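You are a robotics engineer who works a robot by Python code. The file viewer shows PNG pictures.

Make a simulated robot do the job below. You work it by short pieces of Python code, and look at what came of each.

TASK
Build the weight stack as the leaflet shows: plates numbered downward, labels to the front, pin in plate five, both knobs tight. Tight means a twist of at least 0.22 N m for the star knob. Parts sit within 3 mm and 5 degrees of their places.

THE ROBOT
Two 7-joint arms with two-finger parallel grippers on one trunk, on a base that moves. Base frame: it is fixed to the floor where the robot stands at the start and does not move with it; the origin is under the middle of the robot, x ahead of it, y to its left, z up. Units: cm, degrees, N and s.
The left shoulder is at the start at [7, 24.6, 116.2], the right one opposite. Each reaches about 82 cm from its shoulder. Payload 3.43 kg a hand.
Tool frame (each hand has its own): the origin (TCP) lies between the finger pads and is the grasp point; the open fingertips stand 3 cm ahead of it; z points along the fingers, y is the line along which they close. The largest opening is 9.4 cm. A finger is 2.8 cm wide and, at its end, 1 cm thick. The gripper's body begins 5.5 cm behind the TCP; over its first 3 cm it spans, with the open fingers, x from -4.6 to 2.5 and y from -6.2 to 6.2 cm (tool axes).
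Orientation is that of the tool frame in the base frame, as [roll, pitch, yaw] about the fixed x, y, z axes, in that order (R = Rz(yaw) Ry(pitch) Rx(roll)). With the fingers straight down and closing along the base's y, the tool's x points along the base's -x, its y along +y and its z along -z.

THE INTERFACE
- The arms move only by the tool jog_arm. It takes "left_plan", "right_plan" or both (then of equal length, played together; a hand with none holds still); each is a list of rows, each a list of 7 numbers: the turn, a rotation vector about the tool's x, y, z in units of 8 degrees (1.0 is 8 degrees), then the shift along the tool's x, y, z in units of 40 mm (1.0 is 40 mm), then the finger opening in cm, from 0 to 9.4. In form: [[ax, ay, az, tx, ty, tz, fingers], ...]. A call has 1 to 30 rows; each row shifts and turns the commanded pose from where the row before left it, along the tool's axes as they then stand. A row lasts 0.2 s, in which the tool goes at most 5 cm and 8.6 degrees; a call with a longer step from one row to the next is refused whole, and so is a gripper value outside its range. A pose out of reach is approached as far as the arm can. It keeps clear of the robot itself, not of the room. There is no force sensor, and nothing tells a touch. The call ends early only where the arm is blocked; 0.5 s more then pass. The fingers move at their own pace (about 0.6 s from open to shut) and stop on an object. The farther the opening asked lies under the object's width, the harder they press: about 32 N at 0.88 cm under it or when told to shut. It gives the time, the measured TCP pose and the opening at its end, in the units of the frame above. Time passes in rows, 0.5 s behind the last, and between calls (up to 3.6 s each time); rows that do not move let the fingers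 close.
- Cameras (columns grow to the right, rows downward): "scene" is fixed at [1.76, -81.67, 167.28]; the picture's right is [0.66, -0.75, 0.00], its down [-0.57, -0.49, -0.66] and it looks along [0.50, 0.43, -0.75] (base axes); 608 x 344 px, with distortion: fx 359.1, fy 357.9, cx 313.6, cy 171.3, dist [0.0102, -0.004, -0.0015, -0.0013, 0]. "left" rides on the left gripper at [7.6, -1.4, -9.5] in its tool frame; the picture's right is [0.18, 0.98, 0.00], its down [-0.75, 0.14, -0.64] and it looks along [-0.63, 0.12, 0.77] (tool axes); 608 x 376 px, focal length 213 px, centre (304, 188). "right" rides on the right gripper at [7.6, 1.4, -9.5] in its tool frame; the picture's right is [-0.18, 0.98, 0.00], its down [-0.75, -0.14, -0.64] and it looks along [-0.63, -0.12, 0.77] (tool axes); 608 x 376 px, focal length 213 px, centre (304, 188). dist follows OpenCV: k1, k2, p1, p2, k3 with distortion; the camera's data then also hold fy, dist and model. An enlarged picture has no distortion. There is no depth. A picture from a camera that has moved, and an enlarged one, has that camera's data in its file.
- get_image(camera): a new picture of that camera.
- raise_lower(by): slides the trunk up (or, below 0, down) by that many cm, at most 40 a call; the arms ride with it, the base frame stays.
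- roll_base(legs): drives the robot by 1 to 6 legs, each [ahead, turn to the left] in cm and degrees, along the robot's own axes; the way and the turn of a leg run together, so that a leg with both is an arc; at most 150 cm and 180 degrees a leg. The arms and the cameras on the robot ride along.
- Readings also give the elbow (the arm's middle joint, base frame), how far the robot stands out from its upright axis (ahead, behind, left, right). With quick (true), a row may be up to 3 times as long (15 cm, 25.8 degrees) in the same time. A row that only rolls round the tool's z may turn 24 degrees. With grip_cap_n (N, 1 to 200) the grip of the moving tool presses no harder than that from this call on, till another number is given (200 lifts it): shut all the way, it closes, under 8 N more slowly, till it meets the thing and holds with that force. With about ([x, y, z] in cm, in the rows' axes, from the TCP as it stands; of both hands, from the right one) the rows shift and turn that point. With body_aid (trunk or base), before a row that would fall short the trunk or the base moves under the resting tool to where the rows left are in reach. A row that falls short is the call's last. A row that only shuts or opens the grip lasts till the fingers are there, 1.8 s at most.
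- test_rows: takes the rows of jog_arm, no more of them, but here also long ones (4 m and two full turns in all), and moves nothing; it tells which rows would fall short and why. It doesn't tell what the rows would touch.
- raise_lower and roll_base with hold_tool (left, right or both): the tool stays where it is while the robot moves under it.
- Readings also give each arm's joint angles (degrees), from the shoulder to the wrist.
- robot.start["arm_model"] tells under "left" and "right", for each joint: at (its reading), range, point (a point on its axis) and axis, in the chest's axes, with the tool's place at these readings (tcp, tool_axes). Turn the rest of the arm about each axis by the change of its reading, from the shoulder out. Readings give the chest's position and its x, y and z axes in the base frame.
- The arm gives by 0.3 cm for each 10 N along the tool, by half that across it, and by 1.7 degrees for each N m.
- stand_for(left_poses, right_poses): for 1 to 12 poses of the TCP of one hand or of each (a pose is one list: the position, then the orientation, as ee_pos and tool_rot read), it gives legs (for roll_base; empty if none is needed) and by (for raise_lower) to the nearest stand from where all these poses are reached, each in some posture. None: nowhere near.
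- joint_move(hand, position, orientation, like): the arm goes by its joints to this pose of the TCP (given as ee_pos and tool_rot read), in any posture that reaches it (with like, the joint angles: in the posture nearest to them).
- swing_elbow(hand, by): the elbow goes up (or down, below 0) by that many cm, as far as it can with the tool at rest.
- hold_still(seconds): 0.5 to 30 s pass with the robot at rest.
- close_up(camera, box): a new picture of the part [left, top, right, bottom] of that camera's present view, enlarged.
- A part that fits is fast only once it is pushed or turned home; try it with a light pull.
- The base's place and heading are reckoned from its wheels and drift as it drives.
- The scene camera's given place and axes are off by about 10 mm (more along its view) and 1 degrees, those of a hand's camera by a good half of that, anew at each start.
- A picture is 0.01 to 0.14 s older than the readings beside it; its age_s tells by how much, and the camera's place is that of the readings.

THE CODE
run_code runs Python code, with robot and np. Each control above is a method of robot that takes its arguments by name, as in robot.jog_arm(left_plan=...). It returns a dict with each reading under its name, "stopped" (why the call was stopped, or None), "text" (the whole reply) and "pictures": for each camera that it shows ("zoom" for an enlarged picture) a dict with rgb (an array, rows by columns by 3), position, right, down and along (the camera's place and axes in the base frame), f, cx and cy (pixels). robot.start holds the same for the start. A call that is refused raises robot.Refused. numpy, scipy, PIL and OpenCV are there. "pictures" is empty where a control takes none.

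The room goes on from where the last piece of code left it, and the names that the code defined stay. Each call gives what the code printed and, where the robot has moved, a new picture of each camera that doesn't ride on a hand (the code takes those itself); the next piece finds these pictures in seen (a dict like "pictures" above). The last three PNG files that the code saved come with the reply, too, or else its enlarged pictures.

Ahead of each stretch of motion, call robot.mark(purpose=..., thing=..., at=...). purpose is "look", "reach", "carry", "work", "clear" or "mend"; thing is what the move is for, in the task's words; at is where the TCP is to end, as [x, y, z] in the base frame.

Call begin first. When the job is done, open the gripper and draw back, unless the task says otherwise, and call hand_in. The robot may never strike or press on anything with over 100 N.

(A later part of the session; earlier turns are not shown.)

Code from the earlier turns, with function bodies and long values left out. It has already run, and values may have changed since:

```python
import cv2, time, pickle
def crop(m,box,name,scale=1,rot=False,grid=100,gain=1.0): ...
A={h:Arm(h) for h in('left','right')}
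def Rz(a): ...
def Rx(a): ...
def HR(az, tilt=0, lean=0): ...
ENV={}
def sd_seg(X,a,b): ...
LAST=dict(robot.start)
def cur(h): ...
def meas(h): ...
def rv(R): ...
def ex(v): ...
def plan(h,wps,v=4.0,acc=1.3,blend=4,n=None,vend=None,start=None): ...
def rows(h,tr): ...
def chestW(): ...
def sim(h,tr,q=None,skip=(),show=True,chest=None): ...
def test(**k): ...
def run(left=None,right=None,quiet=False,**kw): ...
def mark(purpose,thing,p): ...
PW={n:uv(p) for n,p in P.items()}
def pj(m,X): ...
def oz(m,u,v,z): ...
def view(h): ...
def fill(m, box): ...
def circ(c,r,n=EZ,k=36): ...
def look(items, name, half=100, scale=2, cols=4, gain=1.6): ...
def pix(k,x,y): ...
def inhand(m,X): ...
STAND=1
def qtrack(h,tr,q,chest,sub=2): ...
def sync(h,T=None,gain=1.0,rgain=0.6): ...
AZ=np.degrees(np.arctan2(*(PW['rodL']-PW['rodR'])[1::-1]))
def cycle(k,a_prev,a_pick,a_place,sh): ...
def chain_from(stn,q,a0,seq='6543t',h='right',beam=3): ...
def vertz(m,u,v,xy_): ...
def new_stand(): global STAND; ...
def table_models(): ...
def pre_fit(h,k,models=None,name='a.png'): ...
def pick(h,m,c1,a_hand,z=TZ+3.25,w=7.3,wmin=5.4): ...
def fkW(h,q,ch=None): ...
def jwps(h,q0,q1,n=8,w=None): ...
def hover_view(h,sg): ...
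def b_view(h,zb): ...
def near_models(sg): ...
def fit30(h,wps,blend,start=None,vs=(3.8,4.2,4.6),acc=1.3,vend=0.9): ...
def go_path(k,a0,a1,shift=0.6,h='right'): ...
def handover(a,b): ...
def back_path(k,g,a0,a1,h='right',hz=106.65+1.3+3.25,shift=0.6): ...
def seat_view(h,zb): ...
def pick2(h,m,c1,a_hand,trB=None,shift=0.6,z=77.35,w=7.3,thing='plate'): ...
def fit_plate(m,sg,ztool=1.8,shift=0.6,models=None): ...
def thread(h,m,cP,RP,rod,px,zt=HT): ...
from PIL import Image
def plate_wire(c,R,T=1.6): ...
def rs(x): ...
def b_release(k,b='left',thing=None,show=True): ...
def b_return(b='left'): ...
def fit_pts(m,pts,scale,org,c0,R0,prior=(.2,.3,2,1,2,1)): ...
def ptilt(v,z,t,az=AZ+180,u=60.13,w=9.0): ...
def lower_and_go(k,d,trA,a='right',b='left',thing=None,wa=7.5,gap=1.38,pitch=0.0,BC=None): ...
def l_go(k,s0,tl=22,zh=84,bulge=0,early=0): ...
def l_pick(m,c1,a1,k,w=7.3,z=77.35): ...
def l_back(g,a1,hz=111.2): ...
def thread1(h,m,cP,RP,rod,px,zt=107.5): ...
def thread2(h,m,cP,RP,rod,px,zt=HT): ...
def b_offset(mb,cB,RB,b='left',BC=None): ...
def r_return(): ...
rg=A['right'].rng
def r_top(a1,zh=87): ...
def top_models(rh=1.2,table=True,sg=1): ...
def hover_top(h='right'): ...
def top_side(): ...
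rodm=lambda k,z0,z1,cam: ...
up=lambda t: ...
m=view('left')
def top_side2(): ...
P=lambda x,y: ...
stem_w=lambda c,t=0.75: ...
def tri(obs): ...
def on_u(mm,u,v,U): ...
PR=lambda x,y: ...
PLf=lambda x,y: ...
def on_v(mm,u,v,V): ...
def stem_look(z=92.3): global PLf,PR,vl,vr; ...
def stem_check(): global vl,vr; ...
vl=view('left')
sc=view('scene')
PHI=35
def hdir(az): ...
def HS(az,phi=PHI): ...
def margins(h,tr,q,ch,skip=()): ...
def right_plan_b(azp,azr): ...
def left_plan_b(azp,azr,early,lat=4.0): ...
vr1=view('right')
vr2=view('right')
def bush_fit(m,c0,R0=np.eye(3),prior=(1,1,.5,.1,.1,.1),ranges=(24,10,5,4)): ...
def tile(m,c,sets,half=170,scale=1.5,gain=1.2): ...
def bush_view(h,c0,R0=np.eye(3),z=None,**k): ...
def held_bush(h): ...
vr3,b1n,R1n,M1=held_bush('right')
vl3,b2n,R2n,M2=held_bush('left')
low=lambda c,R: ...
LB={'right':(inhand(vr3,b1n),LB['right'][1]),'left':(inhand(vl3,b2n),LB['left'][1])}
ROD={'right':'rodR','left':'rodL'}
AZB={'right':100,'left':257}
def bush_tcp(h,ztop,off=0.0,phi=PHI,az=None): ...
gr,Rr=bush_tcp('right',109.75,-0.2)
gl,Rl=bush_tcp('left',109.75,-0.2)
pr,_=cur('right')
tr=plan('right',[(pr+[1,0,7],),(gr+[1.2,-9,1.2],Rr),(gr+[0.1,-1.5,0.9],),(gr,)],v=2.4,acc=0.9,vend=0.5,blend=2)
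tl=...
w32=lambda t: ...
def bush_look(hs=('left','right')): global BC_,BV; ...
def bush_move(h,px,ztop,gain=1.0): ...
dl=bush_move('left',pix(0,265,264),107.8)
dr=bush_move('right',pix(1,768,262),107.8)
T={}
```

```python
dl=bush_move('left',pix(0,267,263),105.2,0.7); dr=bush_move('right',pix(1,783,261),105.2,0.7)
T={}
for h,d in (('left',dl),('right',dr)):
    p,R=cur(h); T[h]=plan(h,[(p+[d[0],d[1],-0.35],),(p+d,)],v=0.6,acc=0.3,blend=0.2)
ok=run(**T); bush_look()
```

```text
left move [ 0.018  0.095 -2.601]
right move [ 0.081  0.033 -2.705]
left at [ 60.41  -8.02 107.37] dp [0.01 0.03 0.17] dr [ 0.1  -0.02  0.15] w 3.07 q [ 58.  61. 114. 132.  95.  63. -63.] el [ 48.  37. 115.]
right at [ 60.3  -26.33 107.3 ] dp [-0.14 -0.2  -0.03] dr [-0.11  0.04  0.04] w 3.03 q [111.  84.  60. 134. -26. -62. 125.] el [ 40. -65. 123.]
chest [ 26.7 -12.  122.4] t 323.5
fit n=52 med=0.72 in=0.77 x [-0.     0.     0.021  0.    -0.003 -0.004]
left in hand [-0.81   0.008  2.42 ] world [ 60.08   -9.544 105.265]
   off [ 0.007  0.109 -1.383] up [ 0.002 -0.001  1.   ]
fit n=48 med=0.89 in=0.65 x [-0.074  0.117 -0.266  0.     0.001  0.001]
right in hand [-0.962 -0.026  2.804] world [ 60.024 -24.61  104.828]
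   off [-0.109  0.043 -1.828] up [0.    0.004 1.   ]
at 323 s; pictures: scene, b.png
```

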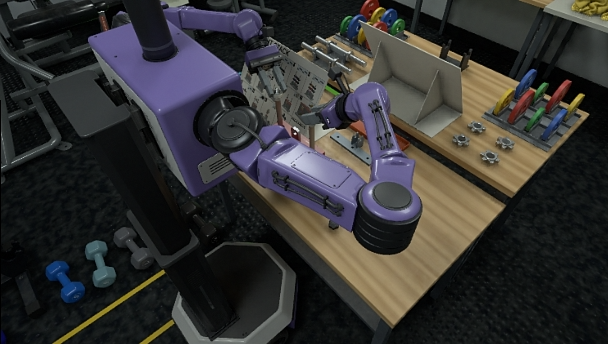

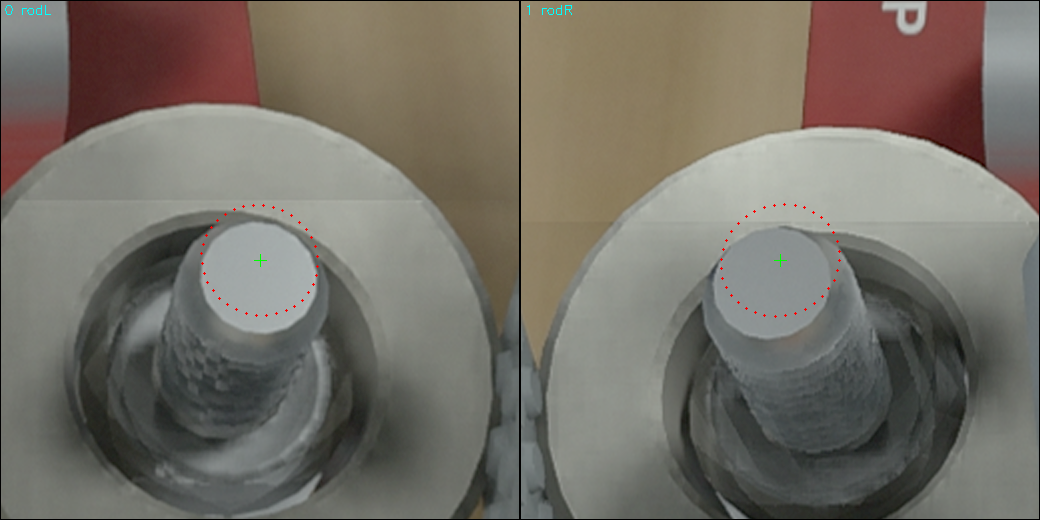

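```python
T={}
for h in ('left','right'):
    p,R=cur(h); pm,Rm=meas(h); ztop=(pm+Rm@LB[h][0])[2]; e=p+[0,0,92.9-ztop]; print(h,ztop,e)
    t=plan(h,[(e+[0,0,2.0],)],v=2.0,acc=0.7,vend=0.6); T[h]=t+plan(h,[(e,)],start=t[-1],v=0.5,acc=0.5,vend=0.3)
ok=run(**T)
def seat_look():
    global BV
    ims=[]
    for h in ('left','right'):
        m=view(h); p,Rt=m['T']; c=p+Rt@LB[h][0]; BV[h]=m; print(h,'bush top by hand',c)
        u,v=pj(m,c); fill(m,[u-250,v-200,u+250,v+300]); s=np.r_[PW[ROD[h]][:2],92.0]
        ims.append(tile(m,c-[0,0,1.2],[(circ(c-[0,0,.08],1.6),(255,0,0)),(circ(c-[0,0,.92],1.6),(0,255,0))],280,1.1))
    Image.fromarray(np.hstack(ims)).save('b.png')
    sc=view('scene'); u,v=pj(sc,np.array([60.1,-17.15,93])); fill(sc,[u-200,v-150,u+200,v+150]); crop(sc,[u-200,v-150,u+200,v+150],'s.png',2.8,grid=0,gain=1.3)
seat_look()
```

```text
left 105.29589161750583 [60.401 -8.043 94.801]
right 105.16745567447808 [ 60.438 -26.129  95.058]
left at [60.41 -8.23 95.01] dp [ 0.01 -0.18  0.21] dr [0.11 0.03 0.17] w 3.07 q [ 49.  58. 104. 124.  92.  53. -73.] el [ 47.  36. 111.]
right at [ 60.35 -26.15  95.05] dp [-0.09 -0.02 -0.01] dr [-0.1  -0.02 -0.05] w 3.03 q [ 98.  76.  51. 126. -30. -46. 103.] el [ 43. -64. 121.]
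chest [ 26.8 -11.9 121.9] t 326.4
left bush top by hand [60.097 -9.699 93.008]
right bush top by hand [ 59.984 -24.599  92.981]
at 326 s; pictures: scene, b.png, s.png
```

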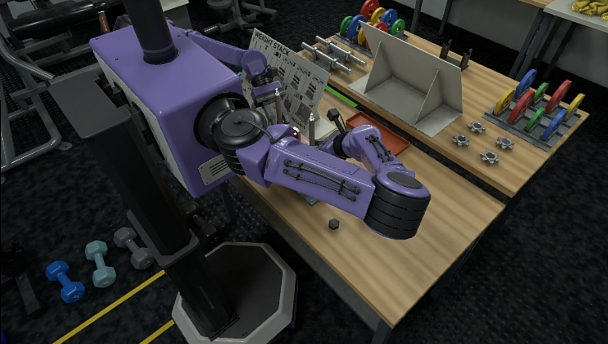

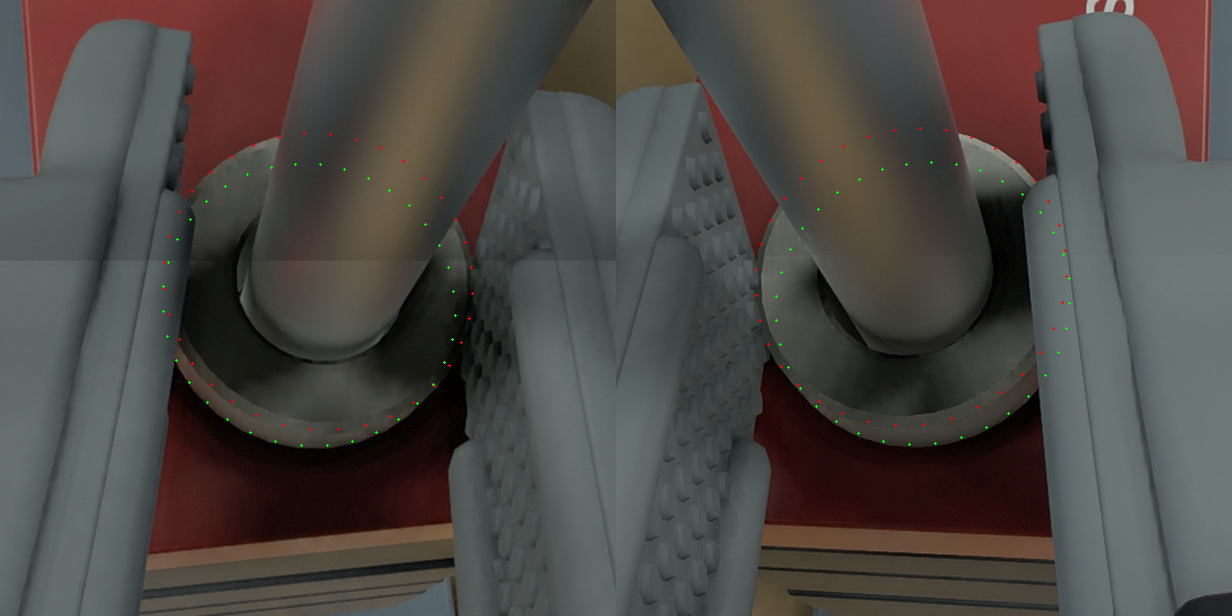

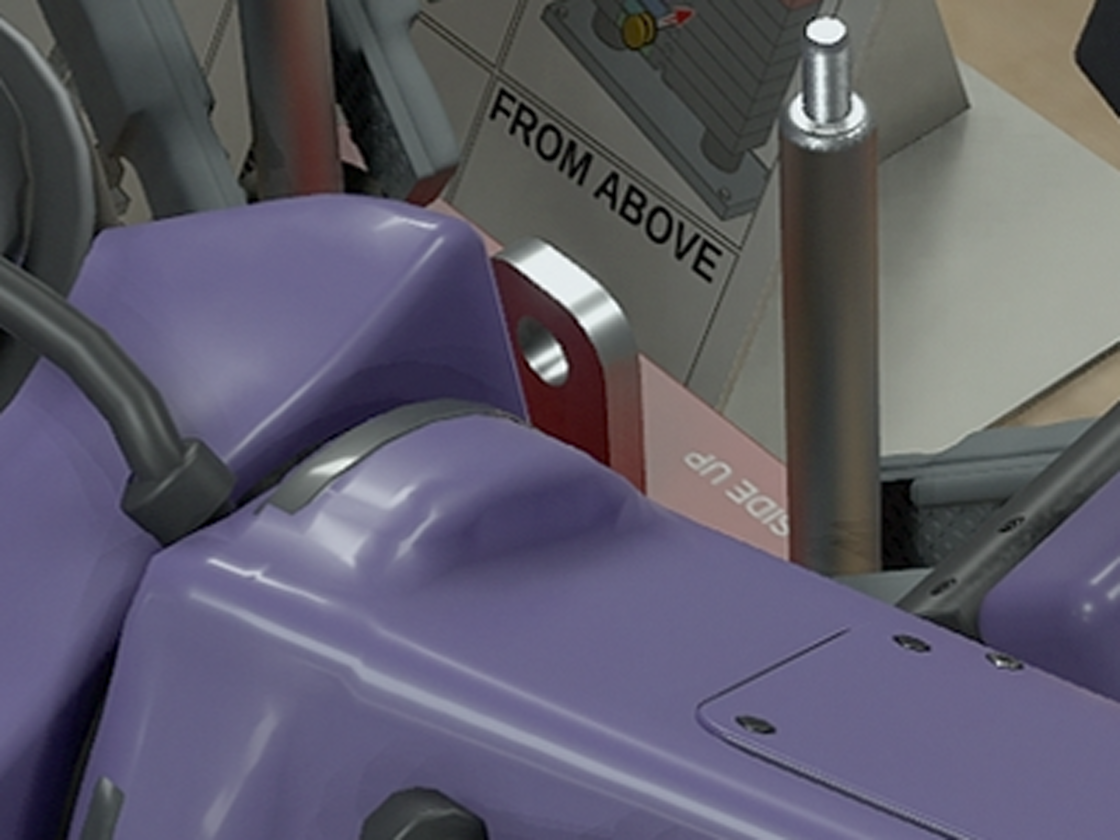

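```python
T={h:[(cur(h)[0]+[0,0,-0.25],cur(h)[1],0),(cur(h)[0]+[0,0,-0.45],cur(h)[1],0)] for h in ('left','right')}
mark('work','bushes',cur('right')[0]+[0,0,-0.45]); ok=run(**T); seat_look()
```

```text
left at [60.38 -8.08 94.77] dp [-0.02 -0.04  0.42] dr [-0.6   0.08 -0.16] w 3.07 q [ 48.  58. 104. 124.  92.  53. -74.] el [ 48.  36. 111.]
right at [ 60.34 -26.16  94.94] dp [-0.1  -0.03  0.33] dr [ 0.12 -0.1  -0.01] w 3.03 q [ 98.  75.  51. 126. -30. -46. 102.] el [ 43. -64. 121.]
chest [ 26.6 -11.9 121.8] t 327.2
left bush top by hand [59.993 -9.616 92.77 ]
right bush top by hand [ 60.007 -24.593  92.861]
at 327 s; pictures: scene, b.png, s.png
```

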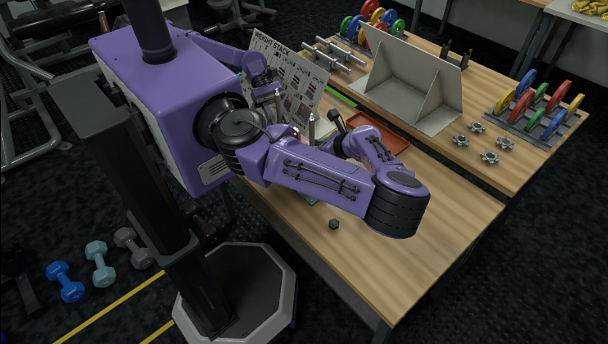

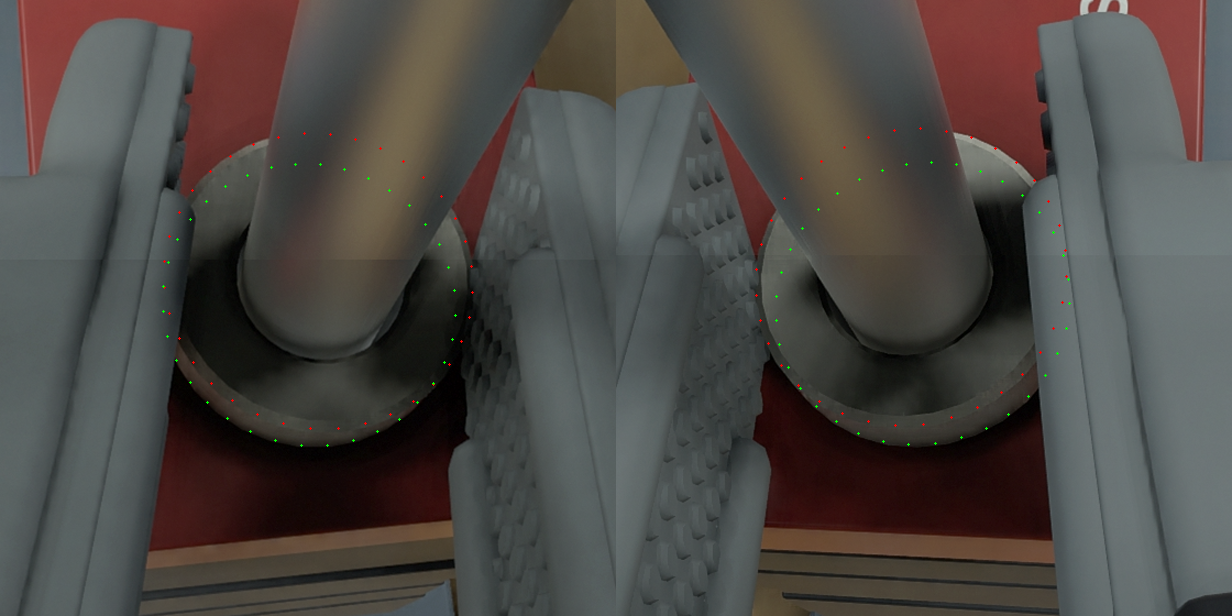

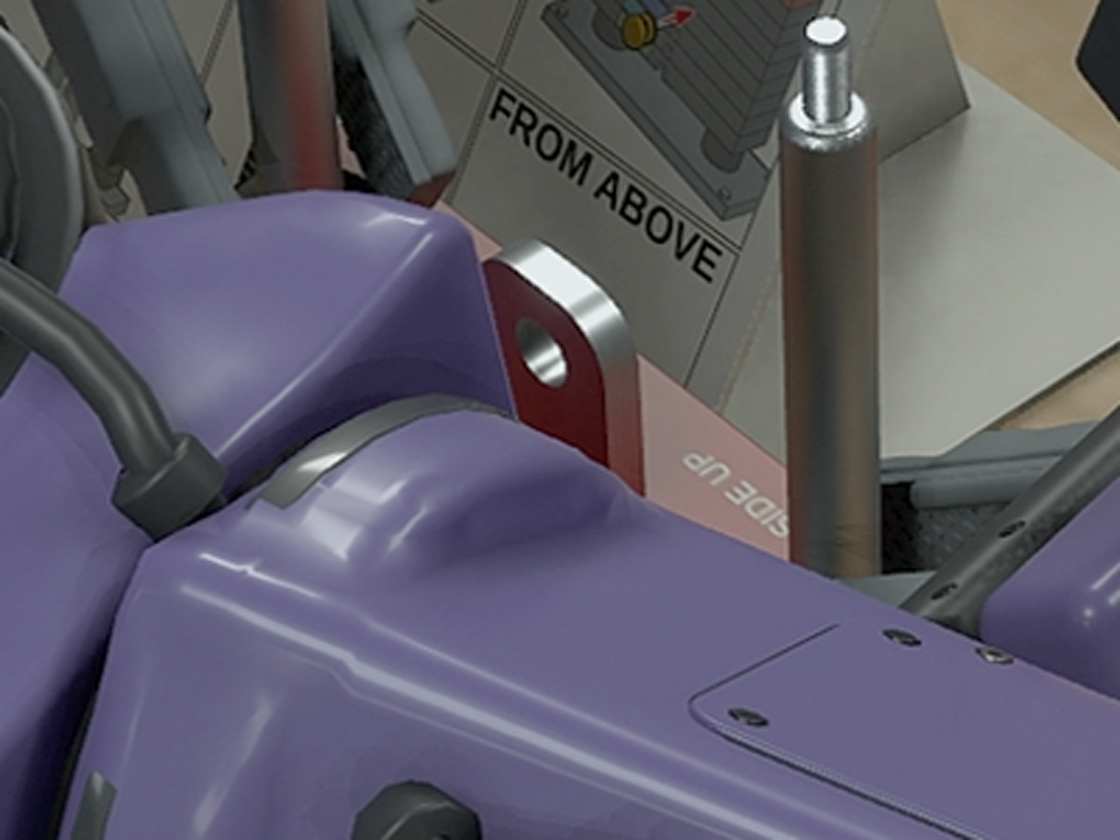

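```python
PN=PW['pin']
look([(vr1,'pin',PN-[0,0,2],0),(vr2,'pin',PN-[0,0,2],0),(vl,'pin',PN-[0,0,2],0),(sc,'pin',PN-[0,0,2],0)],'b.png',half=170,scale=1.2) if False else None
fill_ok=[(n,mm) for n,mm in (('m',m),('sc',sc))]
ims=[]
for n,mm,half in (('m',m,130),('sc',sc,70)):
    rings=[(circ(PN-[0,0,0.5],1.3),(255,0,0)),(circ(PN-[0,0,3.0],1.2),(0,255,0))]
    ims.append(cv2.resize(tile(mm,PN-[0,0,2.5],rings,half,300/half),(600,600)))
Image.fromarray(np.hstack(ims)).save('b.png')
qr=np.array(LAST['right_joint angles'],float); ch=chestW(); p0,R0=cur('right')
def ins_R(rho,phi=0,yaw=0): return Rz(AZ-90+yaw)@Rx(rho)@HR(0,90-phi)
HOLE=np.array([57.2,-17.16,82.8])
for azp in (60,90,130):
  t0=plan('right',[(p0+[0.5,-4,2],R0,5),(np.array([64,-37,95]),HR((100+azp)/2,25),4.5),(PN+[0,0,6],HR(azp),4.5),(PN+[0,0,0.3],)],v=3.5); t0+=plan('right',[(PN+[0,0,9],)],start=t0[-1],v=3)
  Q,em=qtrack('right',t0,qr,ch); print('pick',azp,np.minimum(Q-rg[:,0],rg[:,1]-Q).min(0).round(),Q[-1].round(),'err %.2f'%em)
  for rho in (0,-45,-90,45,90,180):
    Rf=ins_R(rho); Rm=ex(rv(Rf@HR(azp).T)*0.5)@HR(azp)
    t1=plan('right',[(np.array([55,-36,93]),Rm),(np.array([46,-26,87]),Rf),(HOLE-[9.5,0,0],),(HOLE-[3,0,0],)],start=t0[-1],v=3.5)
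    Q1,em=qtrack('right',t1,Q[-1],ch); print('   rho',rho,len(t1),np.minimum(Q1-rg[:,0],rg[:,1]-Q1).min(0).round(),Q1[-1].round(),'err %.2f'%em,'cam',Rf[:,0].round(1),(A['right'].fk(Q1[-3])[2][3]@ch[1].T+ch[0]).round())
```

```text
pick 60 [30. 39. 96. 14. 89. 97.  0.] [140.  24.   4. 124. -49. -29. 169.] err 0.01
   rho 0 23 [26.  7. 91.  0. 14.  0.  0.] [  38.   18.   51.  103. -130.  164.   42.] err 5.99 cam [0. 0. 1.] [ 49. -43.  98.]
   rho -45 21 [ 26.   0. 126.   0. 106.   0.   0.] [ 75. -23.  19. 110. -53. 164.  49.] err 9.82 cam [-0.   0.7  0.7] [ 58. -24. 112.]
   rho -90 21 [ 27.   0. 126.   0. 107.   0.   0.] [ 75. -23.  19. 110. -53. 164.   4.] err 9.78 cam [-0.  1.  0.] [ 58. -24. 112.]
   rho 45 27 [24. 41. 85.  0. 21. 18.  0.] [  30.   23.   59.  103. -123.  145.   99.] err 4.04 cam [ 0.  -0.7  0.7] [ 46. -46.  97.]
   rho 90 32 [ 0.  0. 61.  0. 26. 56.  0.] [ 170.  147.  -77.  107. -123.   92.  170.] err 2.36 cam [ 0. -1.  0.] [ 30. -50.  96.]
   rho 180 28 [ 25.   0. 120.   0. 109.   0.   0.] [ 75. -23.  19. 110. -53. 164. -86.] err 9.91 cam [ 0. -0. -1.] [ 58. -24. 112.]
pick 90 [58. 63. 96. 18. 77. 86.  5.] [112.  69.  46. 124. -75. -78. 167.] err 0.00
   rho 0 25 [ 0.  0. 60.  0. 13. 56.  0.] [ 170.  147.  -77.  107. -123.   92.   80.] err 4.74 cam [0. 0. 1.] [ 30. -50.  96.]
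   rho -45 22 [ 0.  0. 60.  0.  0. 56.  0.] [ 170.  147.  -77.  107. -123.   92.   35.] err 6.48 cam [-0.   0.7  0.7] [ 30. -50.  96.]
   rho -90 21 [43. 60.  0.  0.  0. 68.  0.] [   8.   41.  114.  137. -164.  -93.  172.] err 21.70 cam [-0.  1.  0.] [ 38. -53.  99.]
   rho 45 30 [ 0.  0. 60.  0. 48. 56.  0.] [170. 147. -77. 107. 112. -92.  -0.] err 2.42 cam [ 0.  -0.7  0.7] [ 30. -50.  96.]
   rho 90 35 [ 0.  0. 60.  2. 48. 56.  4.] [170. 147. -77. 107. 112. -92.  45.] err 1.51 cam [ 0. -1.  0.] [ 30. -50.  96.]
   rho 180 26 [ 25.   0. 101.   0.  78.   0.   0.] [ 75. -23.  19. 110. -53. 164. -86.] err 9.88 cam [ 0. -0. -1.] [ 58. -24. 112.]
pick 130 [59. 65. 96. 18. 76. 85. 45.] [111.  69.  47. 124. -75. -79. 127.] err 0.00
   rho 0 29 [ 0.  0. 60.  0. 48. 56. 39.] [170. 147. -77. 107. 112. -92. -45.] err 2.70 cam [0. 0. 1.] [ 30. -50.  96.]
   rho -45 25 [ 0.  0. 60.  0.  0. 56. 35.] [ 170.  147.  -77.  107. -123.   92.   35.] err 4.96 cam [-0.   0.7  0.7] [ 30. -50.  96.]
   rho -90 22 [ 0.  0. 61.  0.  0. 56. 33.] [ 170.  147.  -77.  107. -123.   92.  -10.] err 6.63 cam [-0.  1.  0.] [ 30. -50.  96.]
   rho 45 34 [ 0.  0. 60.  1. 48. 56. 44.] [170. 147. -77. 107. 112. -92.  -0.] err 1.51 cam [ 0.  -0.7  0.7] [ 30. -50.  96.]
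   rho 90 31 [ 41.   0. 100.   0.  69.   0.   0.] [  77.  -23.   17.  114.  -81. -164.  172.] err 10.03 cam [ 0. -1.  0.] [ 59. -24. 113.]
   rho 180 22 [52. 42. 75.  0.  0.  0.  0.] [  39.   19.   54.  109. -164. -155.  172.] err 7.05 cam [ 0. -0. -1.] [ 50. -44.  99.]
at 327 s; pictures: b.png
```

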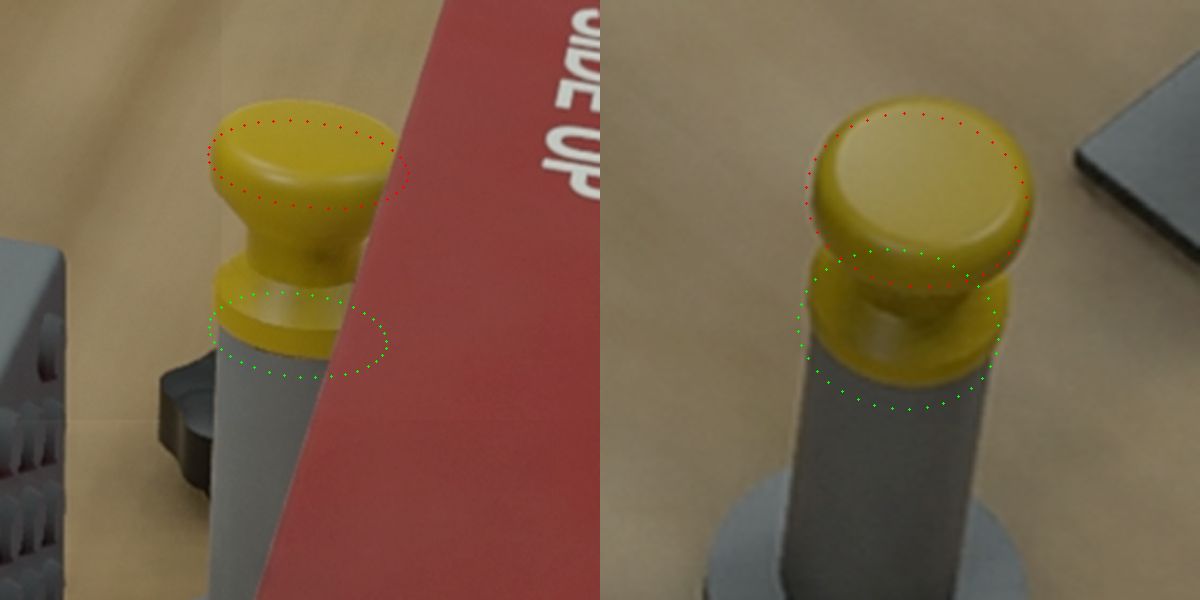

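```python
PN=np.array([66.17,-39.55,82.85]); ENV['tube']=(np.array([[66.17,-39.55,z_] for z_ in (75,77,78.8)]),1.25)
def pin_clear(tr,L=8.7):
    w={}
    for k,(p,R,_) in enumerate(tr):
        for n,(X,r) in ENV.items():
            if n!='pin': d=round(float(sd_seg(X,p+3*R[:,2],p+L*R[:,2]).min()-r-0.4),1); w[n]=min(w.get(n,(99,0)),(d,k))
    return sorted((v,n) for n,v in w.items())[:3]
for azp in (100,):
  t0=plan('right',[(p0+[0.5,-4,2],R0,5),(np.array([64,-37,94]),HR((100+azp)/2,25),4.5),(PN+[0,0,6],HR(azp),4.5),(PN+[0,0,0.3],)],v=3.5); t0+=plan('right',[(PN+[0,0,7.5],)],start=t0[-1],v=3)
  Q,em=qtrack('right',t0,qr,ch); print('pick',azp,np.minimum(Q-rg[:,0],rg[:,1]-Q).min(0).round(),Q[-1].round(),'err %.2f'%em)
  for wps in ([((65,-44,91),100,30),((60,-45,88),88,65),((52,-37,86),62,86),((47,-26,84),28,90)],
              [((64,-44,91),92,30),((57,-43,87),72,62),((50,-33,84),45,84),((46,-23,83),18,90)]):
    t1=plan('right',[(np.array(p_,float),HR(a_,t_),2.6) for p_,a_,t_ in wps]+[(HOLE-[10,0,0],HR(AZ-90,90))],start=t0[-1],v=3.5); t2=plan('right',[(HOLE-[3.3,0,0],)],start=t1[-1],v=2)
    q=margins('right',t1,Q[-1],ch,skip=('pin',)); print(pin_clear(t1)); q=margins('right',t2,q,ch,skip=('pin',))
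    Q1,_=qtrack('right',t1,Q[-1],ch); print(Q1[::8].round())
```

```text
pick 100 [60. 64. 96. 18. 77. 89. 16.] [110.  67.  45. 123. -77. -75. 156.] err 0.00
right rows 28 err 0.01 lim 18 q [   6.   28.   75.  102.  139. -129.  -27.] el [ 36. -48.  95.] [(5.23, 'stack', 'fing', 20), (5.89, 'knobs', 'body', 17), (5.96, 'rodR', 'cam', 0), (6.94, 'tube', 'fing', 11)]
   margins [60. 51. 72. 21. 25. 35. 16.] err 0.01
[((1.2, 0), 'tube'), ((1.2, 19), 'stack'), ((3.4, 19), 'rodR')]
right rows 5 err 0.01 lim 21 q [  14.   29.   77.  103.  143. -122.  -30.] el [ 40. -48.  96.] [(0.19, 'stack', 'fing', 4), (5.04, 'rodL', 'fing', 4), (5.08, 'rodR', 'fing', 4)]
   margins [ 72.  51.  70.  41.  21.  35. 142.] err 0.01
[[ 110.   67.   45.  123.  -77.  -75.  156.]
 [ 109.   83.   47.  117.  -58.  -70.  125.]
 [ 104.   91.   44.  108.  -29.  -68.   95.]
 [  97.   92.   35.  104.    4.  -68.   66.]
 [  91.   87.   15.  113.   49.  -66.   20.]
 [  50.   65.   35.  119.  103.  -92.  -17.]
 [  19.   43.   61.  112.  131. -118.  -26.]]
right rows 26 err 1.20 lim 0 q [ 170.  147.  -88.  106.  115. -107.  -38.] el [ 29. -50.  96.] [(5.27, 'stack', 'fing', 18), (5.94, 'rodR', 'cam', 0), (6.03, 'knobs', 'body', 16), (6.82, 'knobs', 'fing', 14)]
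   margins [ 0.  0. 59. 21. 49. 57. 16.] err 1.20
[((0.8, 16), 'stack'), ((1.2, 0), 'tube'), ((3.2, 17), 'rodR')]
right rows 5 err 1.48 lim 0 q [170. 147. -78. 107. 112. -93. -45.] el [ 30. -50.  96.] [(0.19, 'stack', 'fing', 4), (5.04, 'rodL', 'fing', 4), (5.08, 'rodR', 'fing', 4)]
   margins [  0.   0.  59.  37.  49.  57. 127.] err 1.48
[[110.  67.  45. 123. -77. -75. 156.]
 [110.  86.  46. 120. -62. -69. 132.]
 [107. 101.  42. 118. -44. -60. 107.]
 [112. 117.  25. 117. -26. -54.  82.]
 [115. 145.   9. 120. -24. -49.  62.]
 [118. 147. -21. 117.  30. -46.  -6.]
 [160. 147. -77. 105. 103. -97. -40.]]
at 327 s; pictures: none, as the robot has not moved
```

```python
pl,Rl=cur('left'); pr,Rr=cur('right'); pl=pl+[0,0,0.3]; pr=pr+[0,0,0.3]
mark('clear','bushes',pr); ok=run(left=[(pl,Rl,0),(pl+[0,0,.1],Rl,4.8)],right=[(pr,Rr,0),(pr+[0,0,.1],Rr,4.8)],quiet=True)
tl=plan('left',[(pl+[0.6,3,2],Rl,5),(np.array([59,0,99]),HR(264,75),5),(np.array([54,3,100]),HR(272,94),5)],v=3,acc=1.0,blend=2.5)
azp=105
tr=plan('right',[(pr+[0.6,-3.5,1.5],Rr,4.8),(np.array([63.5,-36,95]),HR(102,28),4.5),(PN+[0,0,5.5],HR(azp),4.2)],v=3.2,vend=0.6,blend=3)
margins('left',tl,LAST['left_joint angles'],chestW()); margins('right',tr,LAST['right_joint angles'],chestW())
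mark('reach','pin',PN+[0,0,0.3]); ok=ok and run(left=tl,right=tr)
vp=view('right'); vp['st']=STAND; vl=view('left'); vl['st']=STAND
look([(vp,'pin',PN-[0,0,0.5],1.3)],'b.png',half=160,scale=2)
u,v=pj(vl,np.array([60,-17,92])); fill(vl,[u-350,v-300,u+350,v+650]); _=crop(vl,[u-450,v-800,u+550,v+750],'c.png',0.7,gain=1.5)
```

```text
left rows 12 err 0.58 lim 0 q [ -15.   86.  147.  129.  164.   61. -155.] el [ 35.  41. 118.] [(0.43, 'stack', 'fing', 0), (1.56, 'rodL', 'fing', 0), (4.4, 'rodL', 'cam', 0), (5.78, 'rodL', 'body', 1)]
   margins [ 51.  59.   0.  14.   0. 103.  17.] err 0.58
right rows 14 err 0.01 lim 18 q [107.  65.  44. 122. -81. -72. 151.] el [ 48. -62. 124.] [(0.46, 'stack', 'fing', 0), (1.58, 'rodR', 'fing', 0), (2.97, 'pin', 'fing', 13), (4.62, 'rodR', 'body', 0)]
   margins [60. 65. 96. 18. 83. 92. 21.] err 0.01
left at [54.66  2.44 99.81] dp [ 0.66 -0.56 -0.19] dr [ 2.36 -0.34 -0.93] w 4.98 q [  -4.   87.  137.  130.  164.   57. -152.] el [ 36.  42. 119.]
right at [ 65.39 -39.14  89.39] dp [-0.78  0.41  1.04] dr [ 5.32  1.38 -0.85] w 4.26 q [102.  71.  51. 123. -77. -73. 147.] el [ 46. -63. 123.]
chest [ 26.6 -12.  122.3] t 331.1
at 331 s; pictures: scene, b.png, c.png
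```

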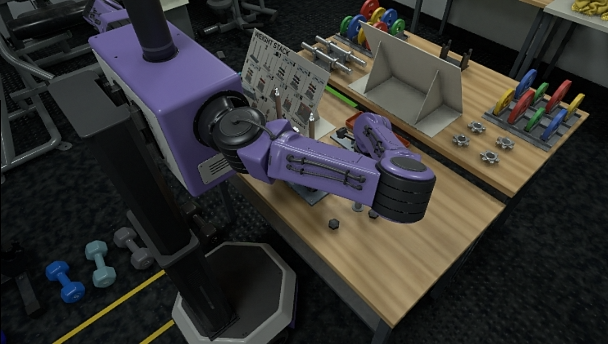

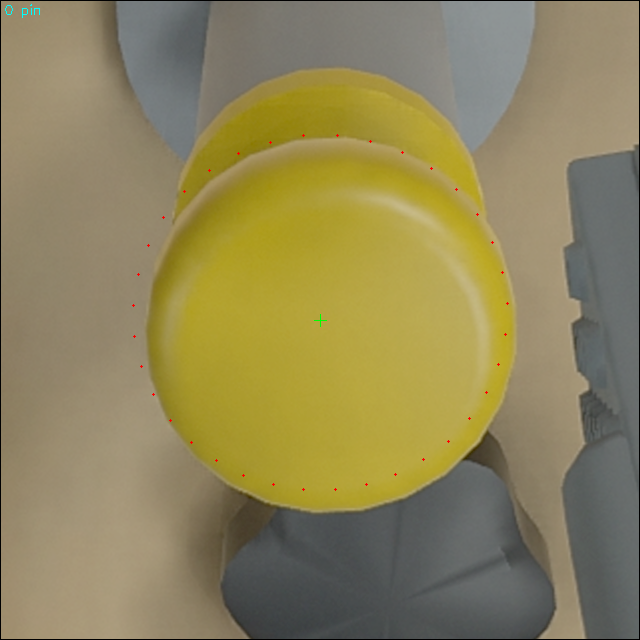

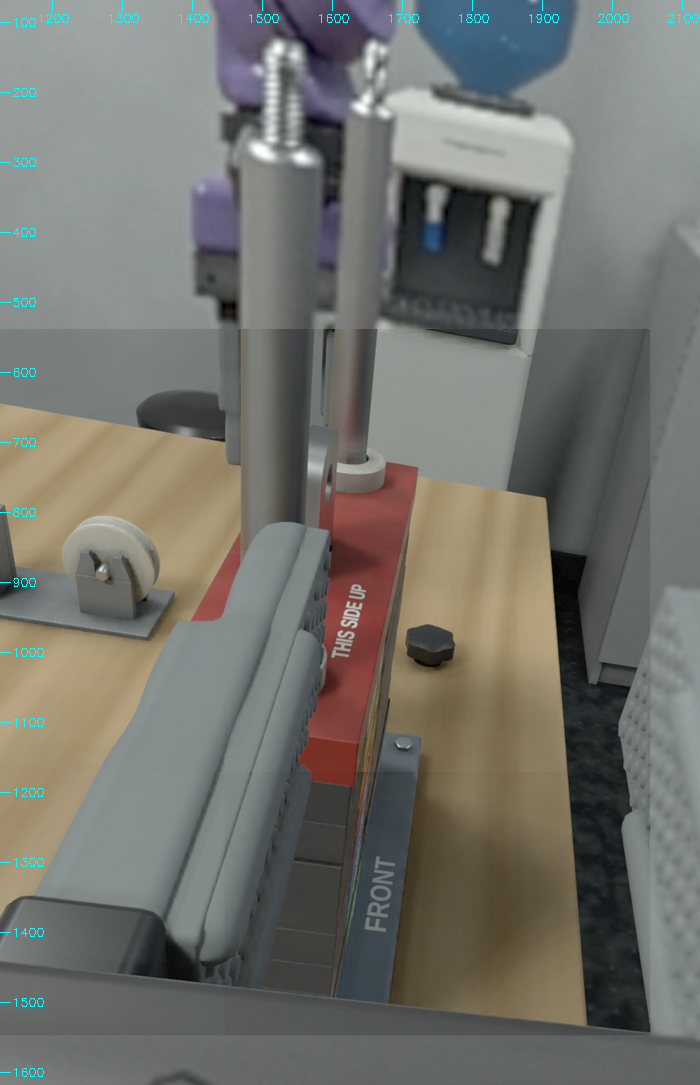

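```python
print(LAST['text'][:600])
for h in ('left','right'): sync(h,None,1,1)
for z in (82.2,82.4,82.6):
    l,r_,c=oz(*pix(0,146,335),z),oz(*pix(0,516,318),z),oz(*pix(0,331,325),z); print(z,c,np.linalg.norm(l-r_))
print('flange far',oz(*pix(0,325,69),79.95),'tube',oz(*pix(0,326,40),74.3))
ring=lambda c:[(circ(c-[0,0,0.3],1.25),(255,0,0)),(circ(c-[0,0,0.6],1.3),(255,0,0)),(circ(c-[0,0,2.9],1.2),(0,255,0)),(circ(c-[0,0,2.55],1.2),(0,255,0))]
c=np.r_[oz(*pix(0,331,325),82.4)[:2],82.85]
Image.fromarray(tile(vp,c-[0,0,1.2],ring(c),170,2.2)).save('b.png')
```

```text
clock: 331.1
left_ee_pos: [54.67, -3.82, 99.84]
left_tool_rot: [-13.6, -88.3, 98.0]
left_width: 4.98
left_joint angles: [-4.1, 86.9, 136.9, 129.8, 164.1, 56.6, -152.2]
left_elbow: [40.24, 37.38, 118.6]
left hand out of reach, approached as far as the arm can: row 11 (row 11: joint 5 at its end (1 is at the shoulder); short by 0.5 cm and 2.0 degrees)
right_ee_pos: [60.51, -46.36, 89.42]
right_tool_rot: [-180.0, -5.5, 97.5]
right_width: 4.26
right_joint angles: [102.3, 71.2, 51.1, 123.1, -77.2, -72.7, 147.2]
right_elbow: [38.09, -67.83, 122.89]
left joints allow a turn about the tool's z of: [20
82.2 [ 66.256 -39.641  82.2  ] 2.602902552569231
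82.4 [ 66.247 -39.56   82.4  ] 2.5724398563092365
82.6 [ 66.239 -39.479  82.6  ] 2.5419771600492416
flange far [ 66.124 -38.536  79.95 ] tube [ 66.29  -39.955  74.3  ]
at 331 s; pictures: b.png
```

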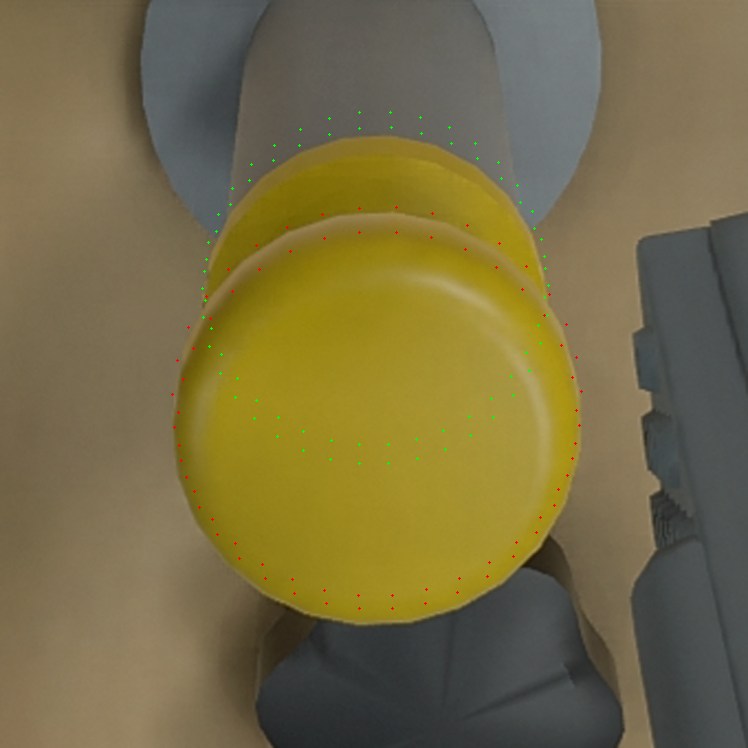

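```python
sync('right',vp['T'],1,1); PN=np.array([66.25,-39.63,82.8]); Rp=HR(azp); g=PN+[0,0,0.45]
tr=plan('right',[(g+[0,0,3.6],Rp,4.2),(g,Rp,4.0)],v=1.8,acc=0.8,vend=0.4,blend=1.0); sim('right',tr,skip=('pin','tube'))
mark('reach','pin',g); ok=run(right=tr)
vp=view('right'); vp['st']=STAND
ring=lambda c,R=np.eye(3):[(circ(c-0.55*R[:,2],1.3,R[:,2]),(255,0,0)),(circ(c-2.75*R[:,2],1.17,R[:,2]),(0,255,0))]
u,v=pj(vp,PN-[0,0,1.2]); fill(vp,[u-200,v-220,u+200,v+220]); Image.fromarray(tile(vp,PN-[0,0,1.2],ring(PN),260,1.6)).save('b.png'); print(inhand(vp,PN))
```

```text
right rows 7 err 0.01 lim 21 q [ 95.  62.  49. 116. -88. -66. 150.] el [ 49. -61. 122.] [(2.87, 'pulley', 'fing', 6), (3.17, 'stack', 'cam', 6), (4.12, 'stack', 'strut', 6), (5.13, 'rodR', 'cam', 2)]
right at [ 66.19 -39.69  83.39] dp [-0.06 -0.06  0.14] dr [-0.14 -0.24 -0.05] w 4.06 q [ 94.  63.  49. 116. -89. -66. 151.] el [ 49. -61. 121.]
chest [ 26.6 -11.9 122.3] t 332.9
[-0.044  0.005  0.58 ]
at 333 s; pictures: scene, b.png
```

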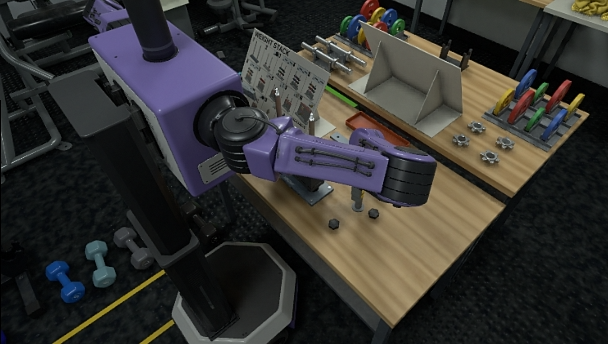

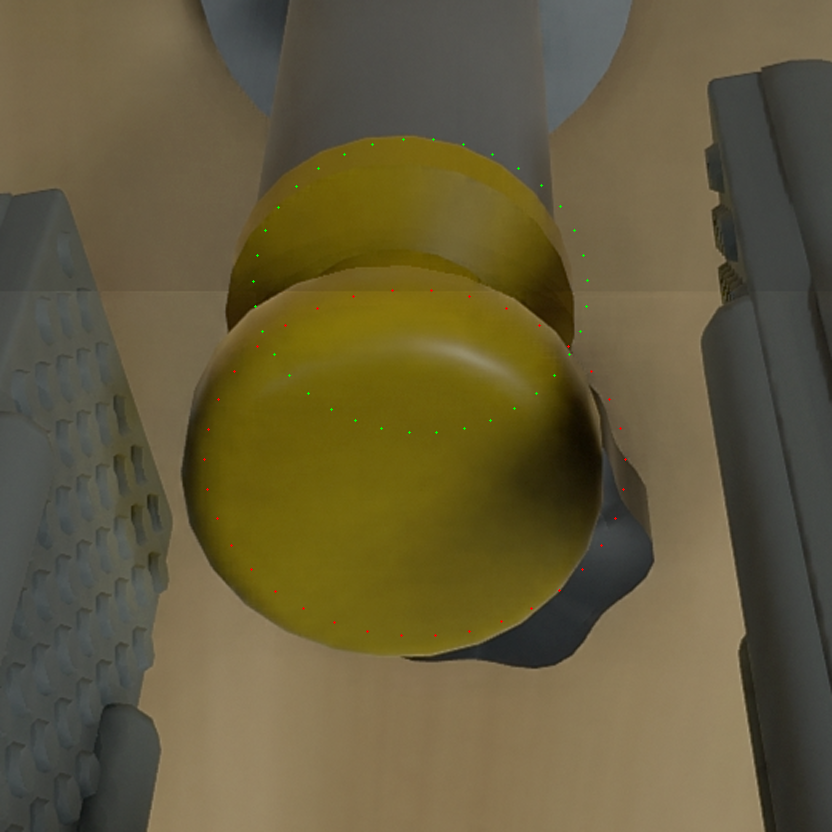

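```python
p,R=cur('right'); pn=p-0.12*R[:,1]+[0,0,-0.08]
run(right=[(pn,R,3.2),(pn,R,0)])
p,R=cur('right')
def pin_route(wps,lift=7.3):
    t0=plan('right',[(p+[0,0,lift-1.2],)],v=1.6,acc=0.6,vend=1.5)
    t1=plan('right',[(p+[0,0,lift+0.6],)]+[(np.array(p_,float),HR(a_,t_),0) for p_,a_,t_ in wps]+[(HOLE-[10.3,0,0],HR(AZ-90,90))],start=t0[-1],v=3.6,acc=1.5,vend=0.7,blend=2.5)
    return t0,t1
for wps in ([((65,-45,91),103,30),((60,-46,88),90,65),((52,-38,86),64,86),((46.5,-26,84),28,90)],
            [((66,-45,91),106,30),((62,-45,87),98,65),((53.5,-36,85),72,87),((47,-24,84),32,90)]):
    t0,t1=pin_route(wps); w26=[(a,b,2.6) for a,b,_ in t0+t1]
    q=margins('right',w26,LAST['right_joint angles'],chestW(),skip=('pin',)); print(pin_clear(t1))
    Q1,_=qtrack('right',w26,LAST['right_joint angles'],chestW()); print('max joint step',np.abs(Q1[2:]-Q1[:-2]).max(0).round(),'min J3',Q1[:,2].min().round())
    tt=t0[-1:]+t1; tt=tt[::-1][::2][::-1] if len(tt)>30 else tt
    print(len(t0),len(t1),robot.test_rows(right_plan=rows('right',tt))['text'])
```

```text
right at [ 66.15 -39.73  83.37] dp [ 0.02 -0.07  0.2 ] dr [-0.12 -0.34 -0.05] w 2.4 q [ 94.  63.  49. 117. -89. -66. 151.] el [ 49. -61. 121.]
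chest [ 26.6 -11.9 122.3] t 333.5
right rows 35 err 0.01 lim 20 q [   4.   28.   76.  101.  137. -128.  -27.] el [ 35. -48.  95.] [(0.87, 'tube', 'fing', 0), (3.31, 'stack', 'cam', 0), (3.71, 'pulley', 'fing', 0), (5.07, 'rodR', 'cam', 3)]
   margins [65. 51. 70. 21. 27. 37. 20.] err 0.01
[((1.2, 0), 'tube'), ((1.5, 18), 'stack'), ((3.8, 19), 'rodR')]
max joint step [ 9.  6.  6.  4. 15.  8. 12.] min J3 29.0
6 29 every row is in reach
right rows 36 err 0.01 lim 20 q [  -2.   29.   83.  101.  128. -120.  -31.] el [ 32. -48.  96.] [(0.87, 'tube', 'fing', 0), (3.31, 'stack', 'cam', 0), (3.64, 'stack', 'fing', 25), (3.71, 'pulley', 'fing', 0)]
   margins [64. 52. 64. 21. 36. 44. 20.] err 0.01
[((0.7, 16), 'stack'), ((1.2, 0), 'tube'), ((3.1, 17), 'rodR')]
max joint step [ 7.  6.  5.  4. 11.  7. 12.] min J3 48.0
6 30 every row is in reach
at 334 s; pictures: scene
```

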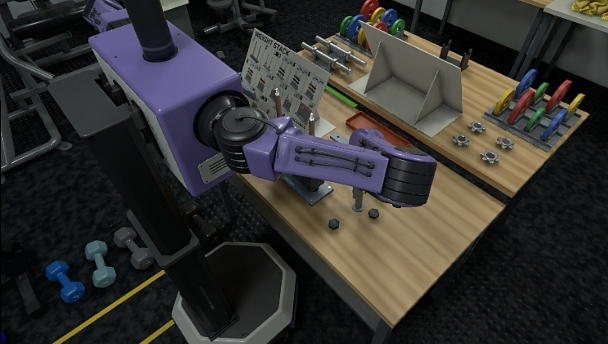

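```python
def pin_route(wps,lift=7.5):
    t0=plan('right',[(p+[0,0,lift-1.2],)],v=1.6,acc=0.6,vend=1.5)
    t1=plan('right',[(p+[0,0,lift+0.6],)]+[(np.array(p_,float),HR(a_,t_),0) for p_,a_,t_ in wps]+[(HOLE-[10.8,0,0],HR(AZ-90,90))],start=t0[-1],v=3.8,acc=1.5,vend=0.7,blend=2.5)
    return t0,t1
t0,t1=pin_route([((66,-46,91.5),106,30),((61,-47.5,87.5),98,65),((51,-38,85),72,87),((45,-25,84),32,90)]); w26=[(a,b,2.6) for a,b,_ in t0+t1]
q=margins('right',w26,LAST['right_joint angles'],chestW(),skip=('pin',)); pc=pin_clear(t1,9.0); print(pc)
Q1,em=qtrack('right',w26,LAST['right_joint angles'],chestW()); print('max joint step',np.abs(Q1[2:]-Q1[:-2]).max(0).round(),'min J3',Q1[:,2].min().round())
tt=t0[-1:]+t1; tt=tt[::-1][::2][::-1] if len(tt)>30 else tt
txt=robot.test_rows(right_plan=rows('right',tt))['text']; print(len(t0),len(t1),txt)
if 'every row' in txt and em<0.05 and min(v[0] for v,n in pc if n!='tube')>2:
    mark('carry','pin',HOLE-[3.3,0,0]); ok=run(right=t0+t1)
    vp=view('right'); vp['st']=STAND; vl=view('left'); vl['st']=STAND
    u,v=pj(vp,HOLE); fill(vp,[u-350,v-350,u+350,v+500]); crop(vp,[u-550,v-500,u+550,v+700],'r.png',0.9,gain=1.5)
    u,v=pj(vl,HOLE-[4,0,0]); fill(vl,[u-250,v-150,u+250,v+150]); crop(vl,[u-300,v-200,u+300,v+200],'c.png',1.8,gain=1.5)
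```

```text
right rows 35 err 0.01 lim 20 q [   0.   29.   80.  101.  131. -124.  -30.] el [ 33. -48.  95.] [(0.88, 'tube', 'fing', 0), (3.32, 'stack', 'cam', 0), (3.71, 'pulley', 'fing', 0), (5.07, 'rodR', 'cam', 3)]
   margins [65. 52. 67. 21. 33. 41. 20.] err 0.01
[((1.1, 0), 'tube'), ((1.7, 26), 'stack'), ((5.4, 17), 'rodR')]
max joint step [ 8.  6.  6.  5. 12.  8. 12.] min J3 40.0
6 29 every row is in reach
at 334 s; pictures: scene
```

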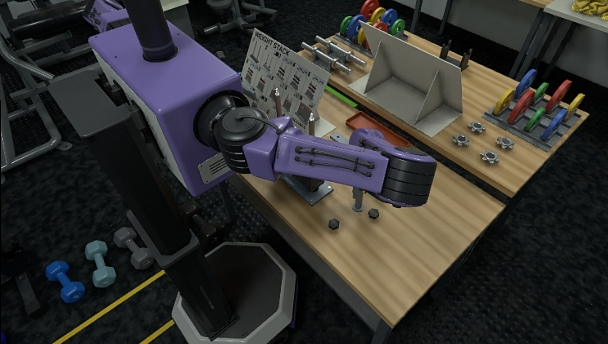

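```python
mark('carry','pin',HOLE-[3.3,0,0]); ok=run(right=t0+t1)
vp=view('right'); vp['st']=STAND; vl=view('left'); vl['st']=STAND
u,v=pj(vp,HOLE); fill(vp,[u-350,v-350,u+350,v+500]); _=crop(vp,[u-550,v-500,u+550,v+700],'r.png',0.9,gain=1.5)
u,v=pj(vl,HOLE-[4,0,0]); fill(vl,[u-250,v-150,u+250,v+150]); _=crop(vl,[u-300,v-200,u+300,v+200],'c.png',1.8,gain=1.5)
```

```text
right at [ 46.33 -17.26  82.88] dp [-0.07 -0.1   0.08] dr [-0.24 -0.18  0.29] w 2.4 q [   0.   29.   80.  102.  131. -124.  -30.] el [ 33. -48.  96.]
chest [ 26.8 -11.9 122.1] t 341.5
at 341 s; pictures: scene, r.png, c.png
```

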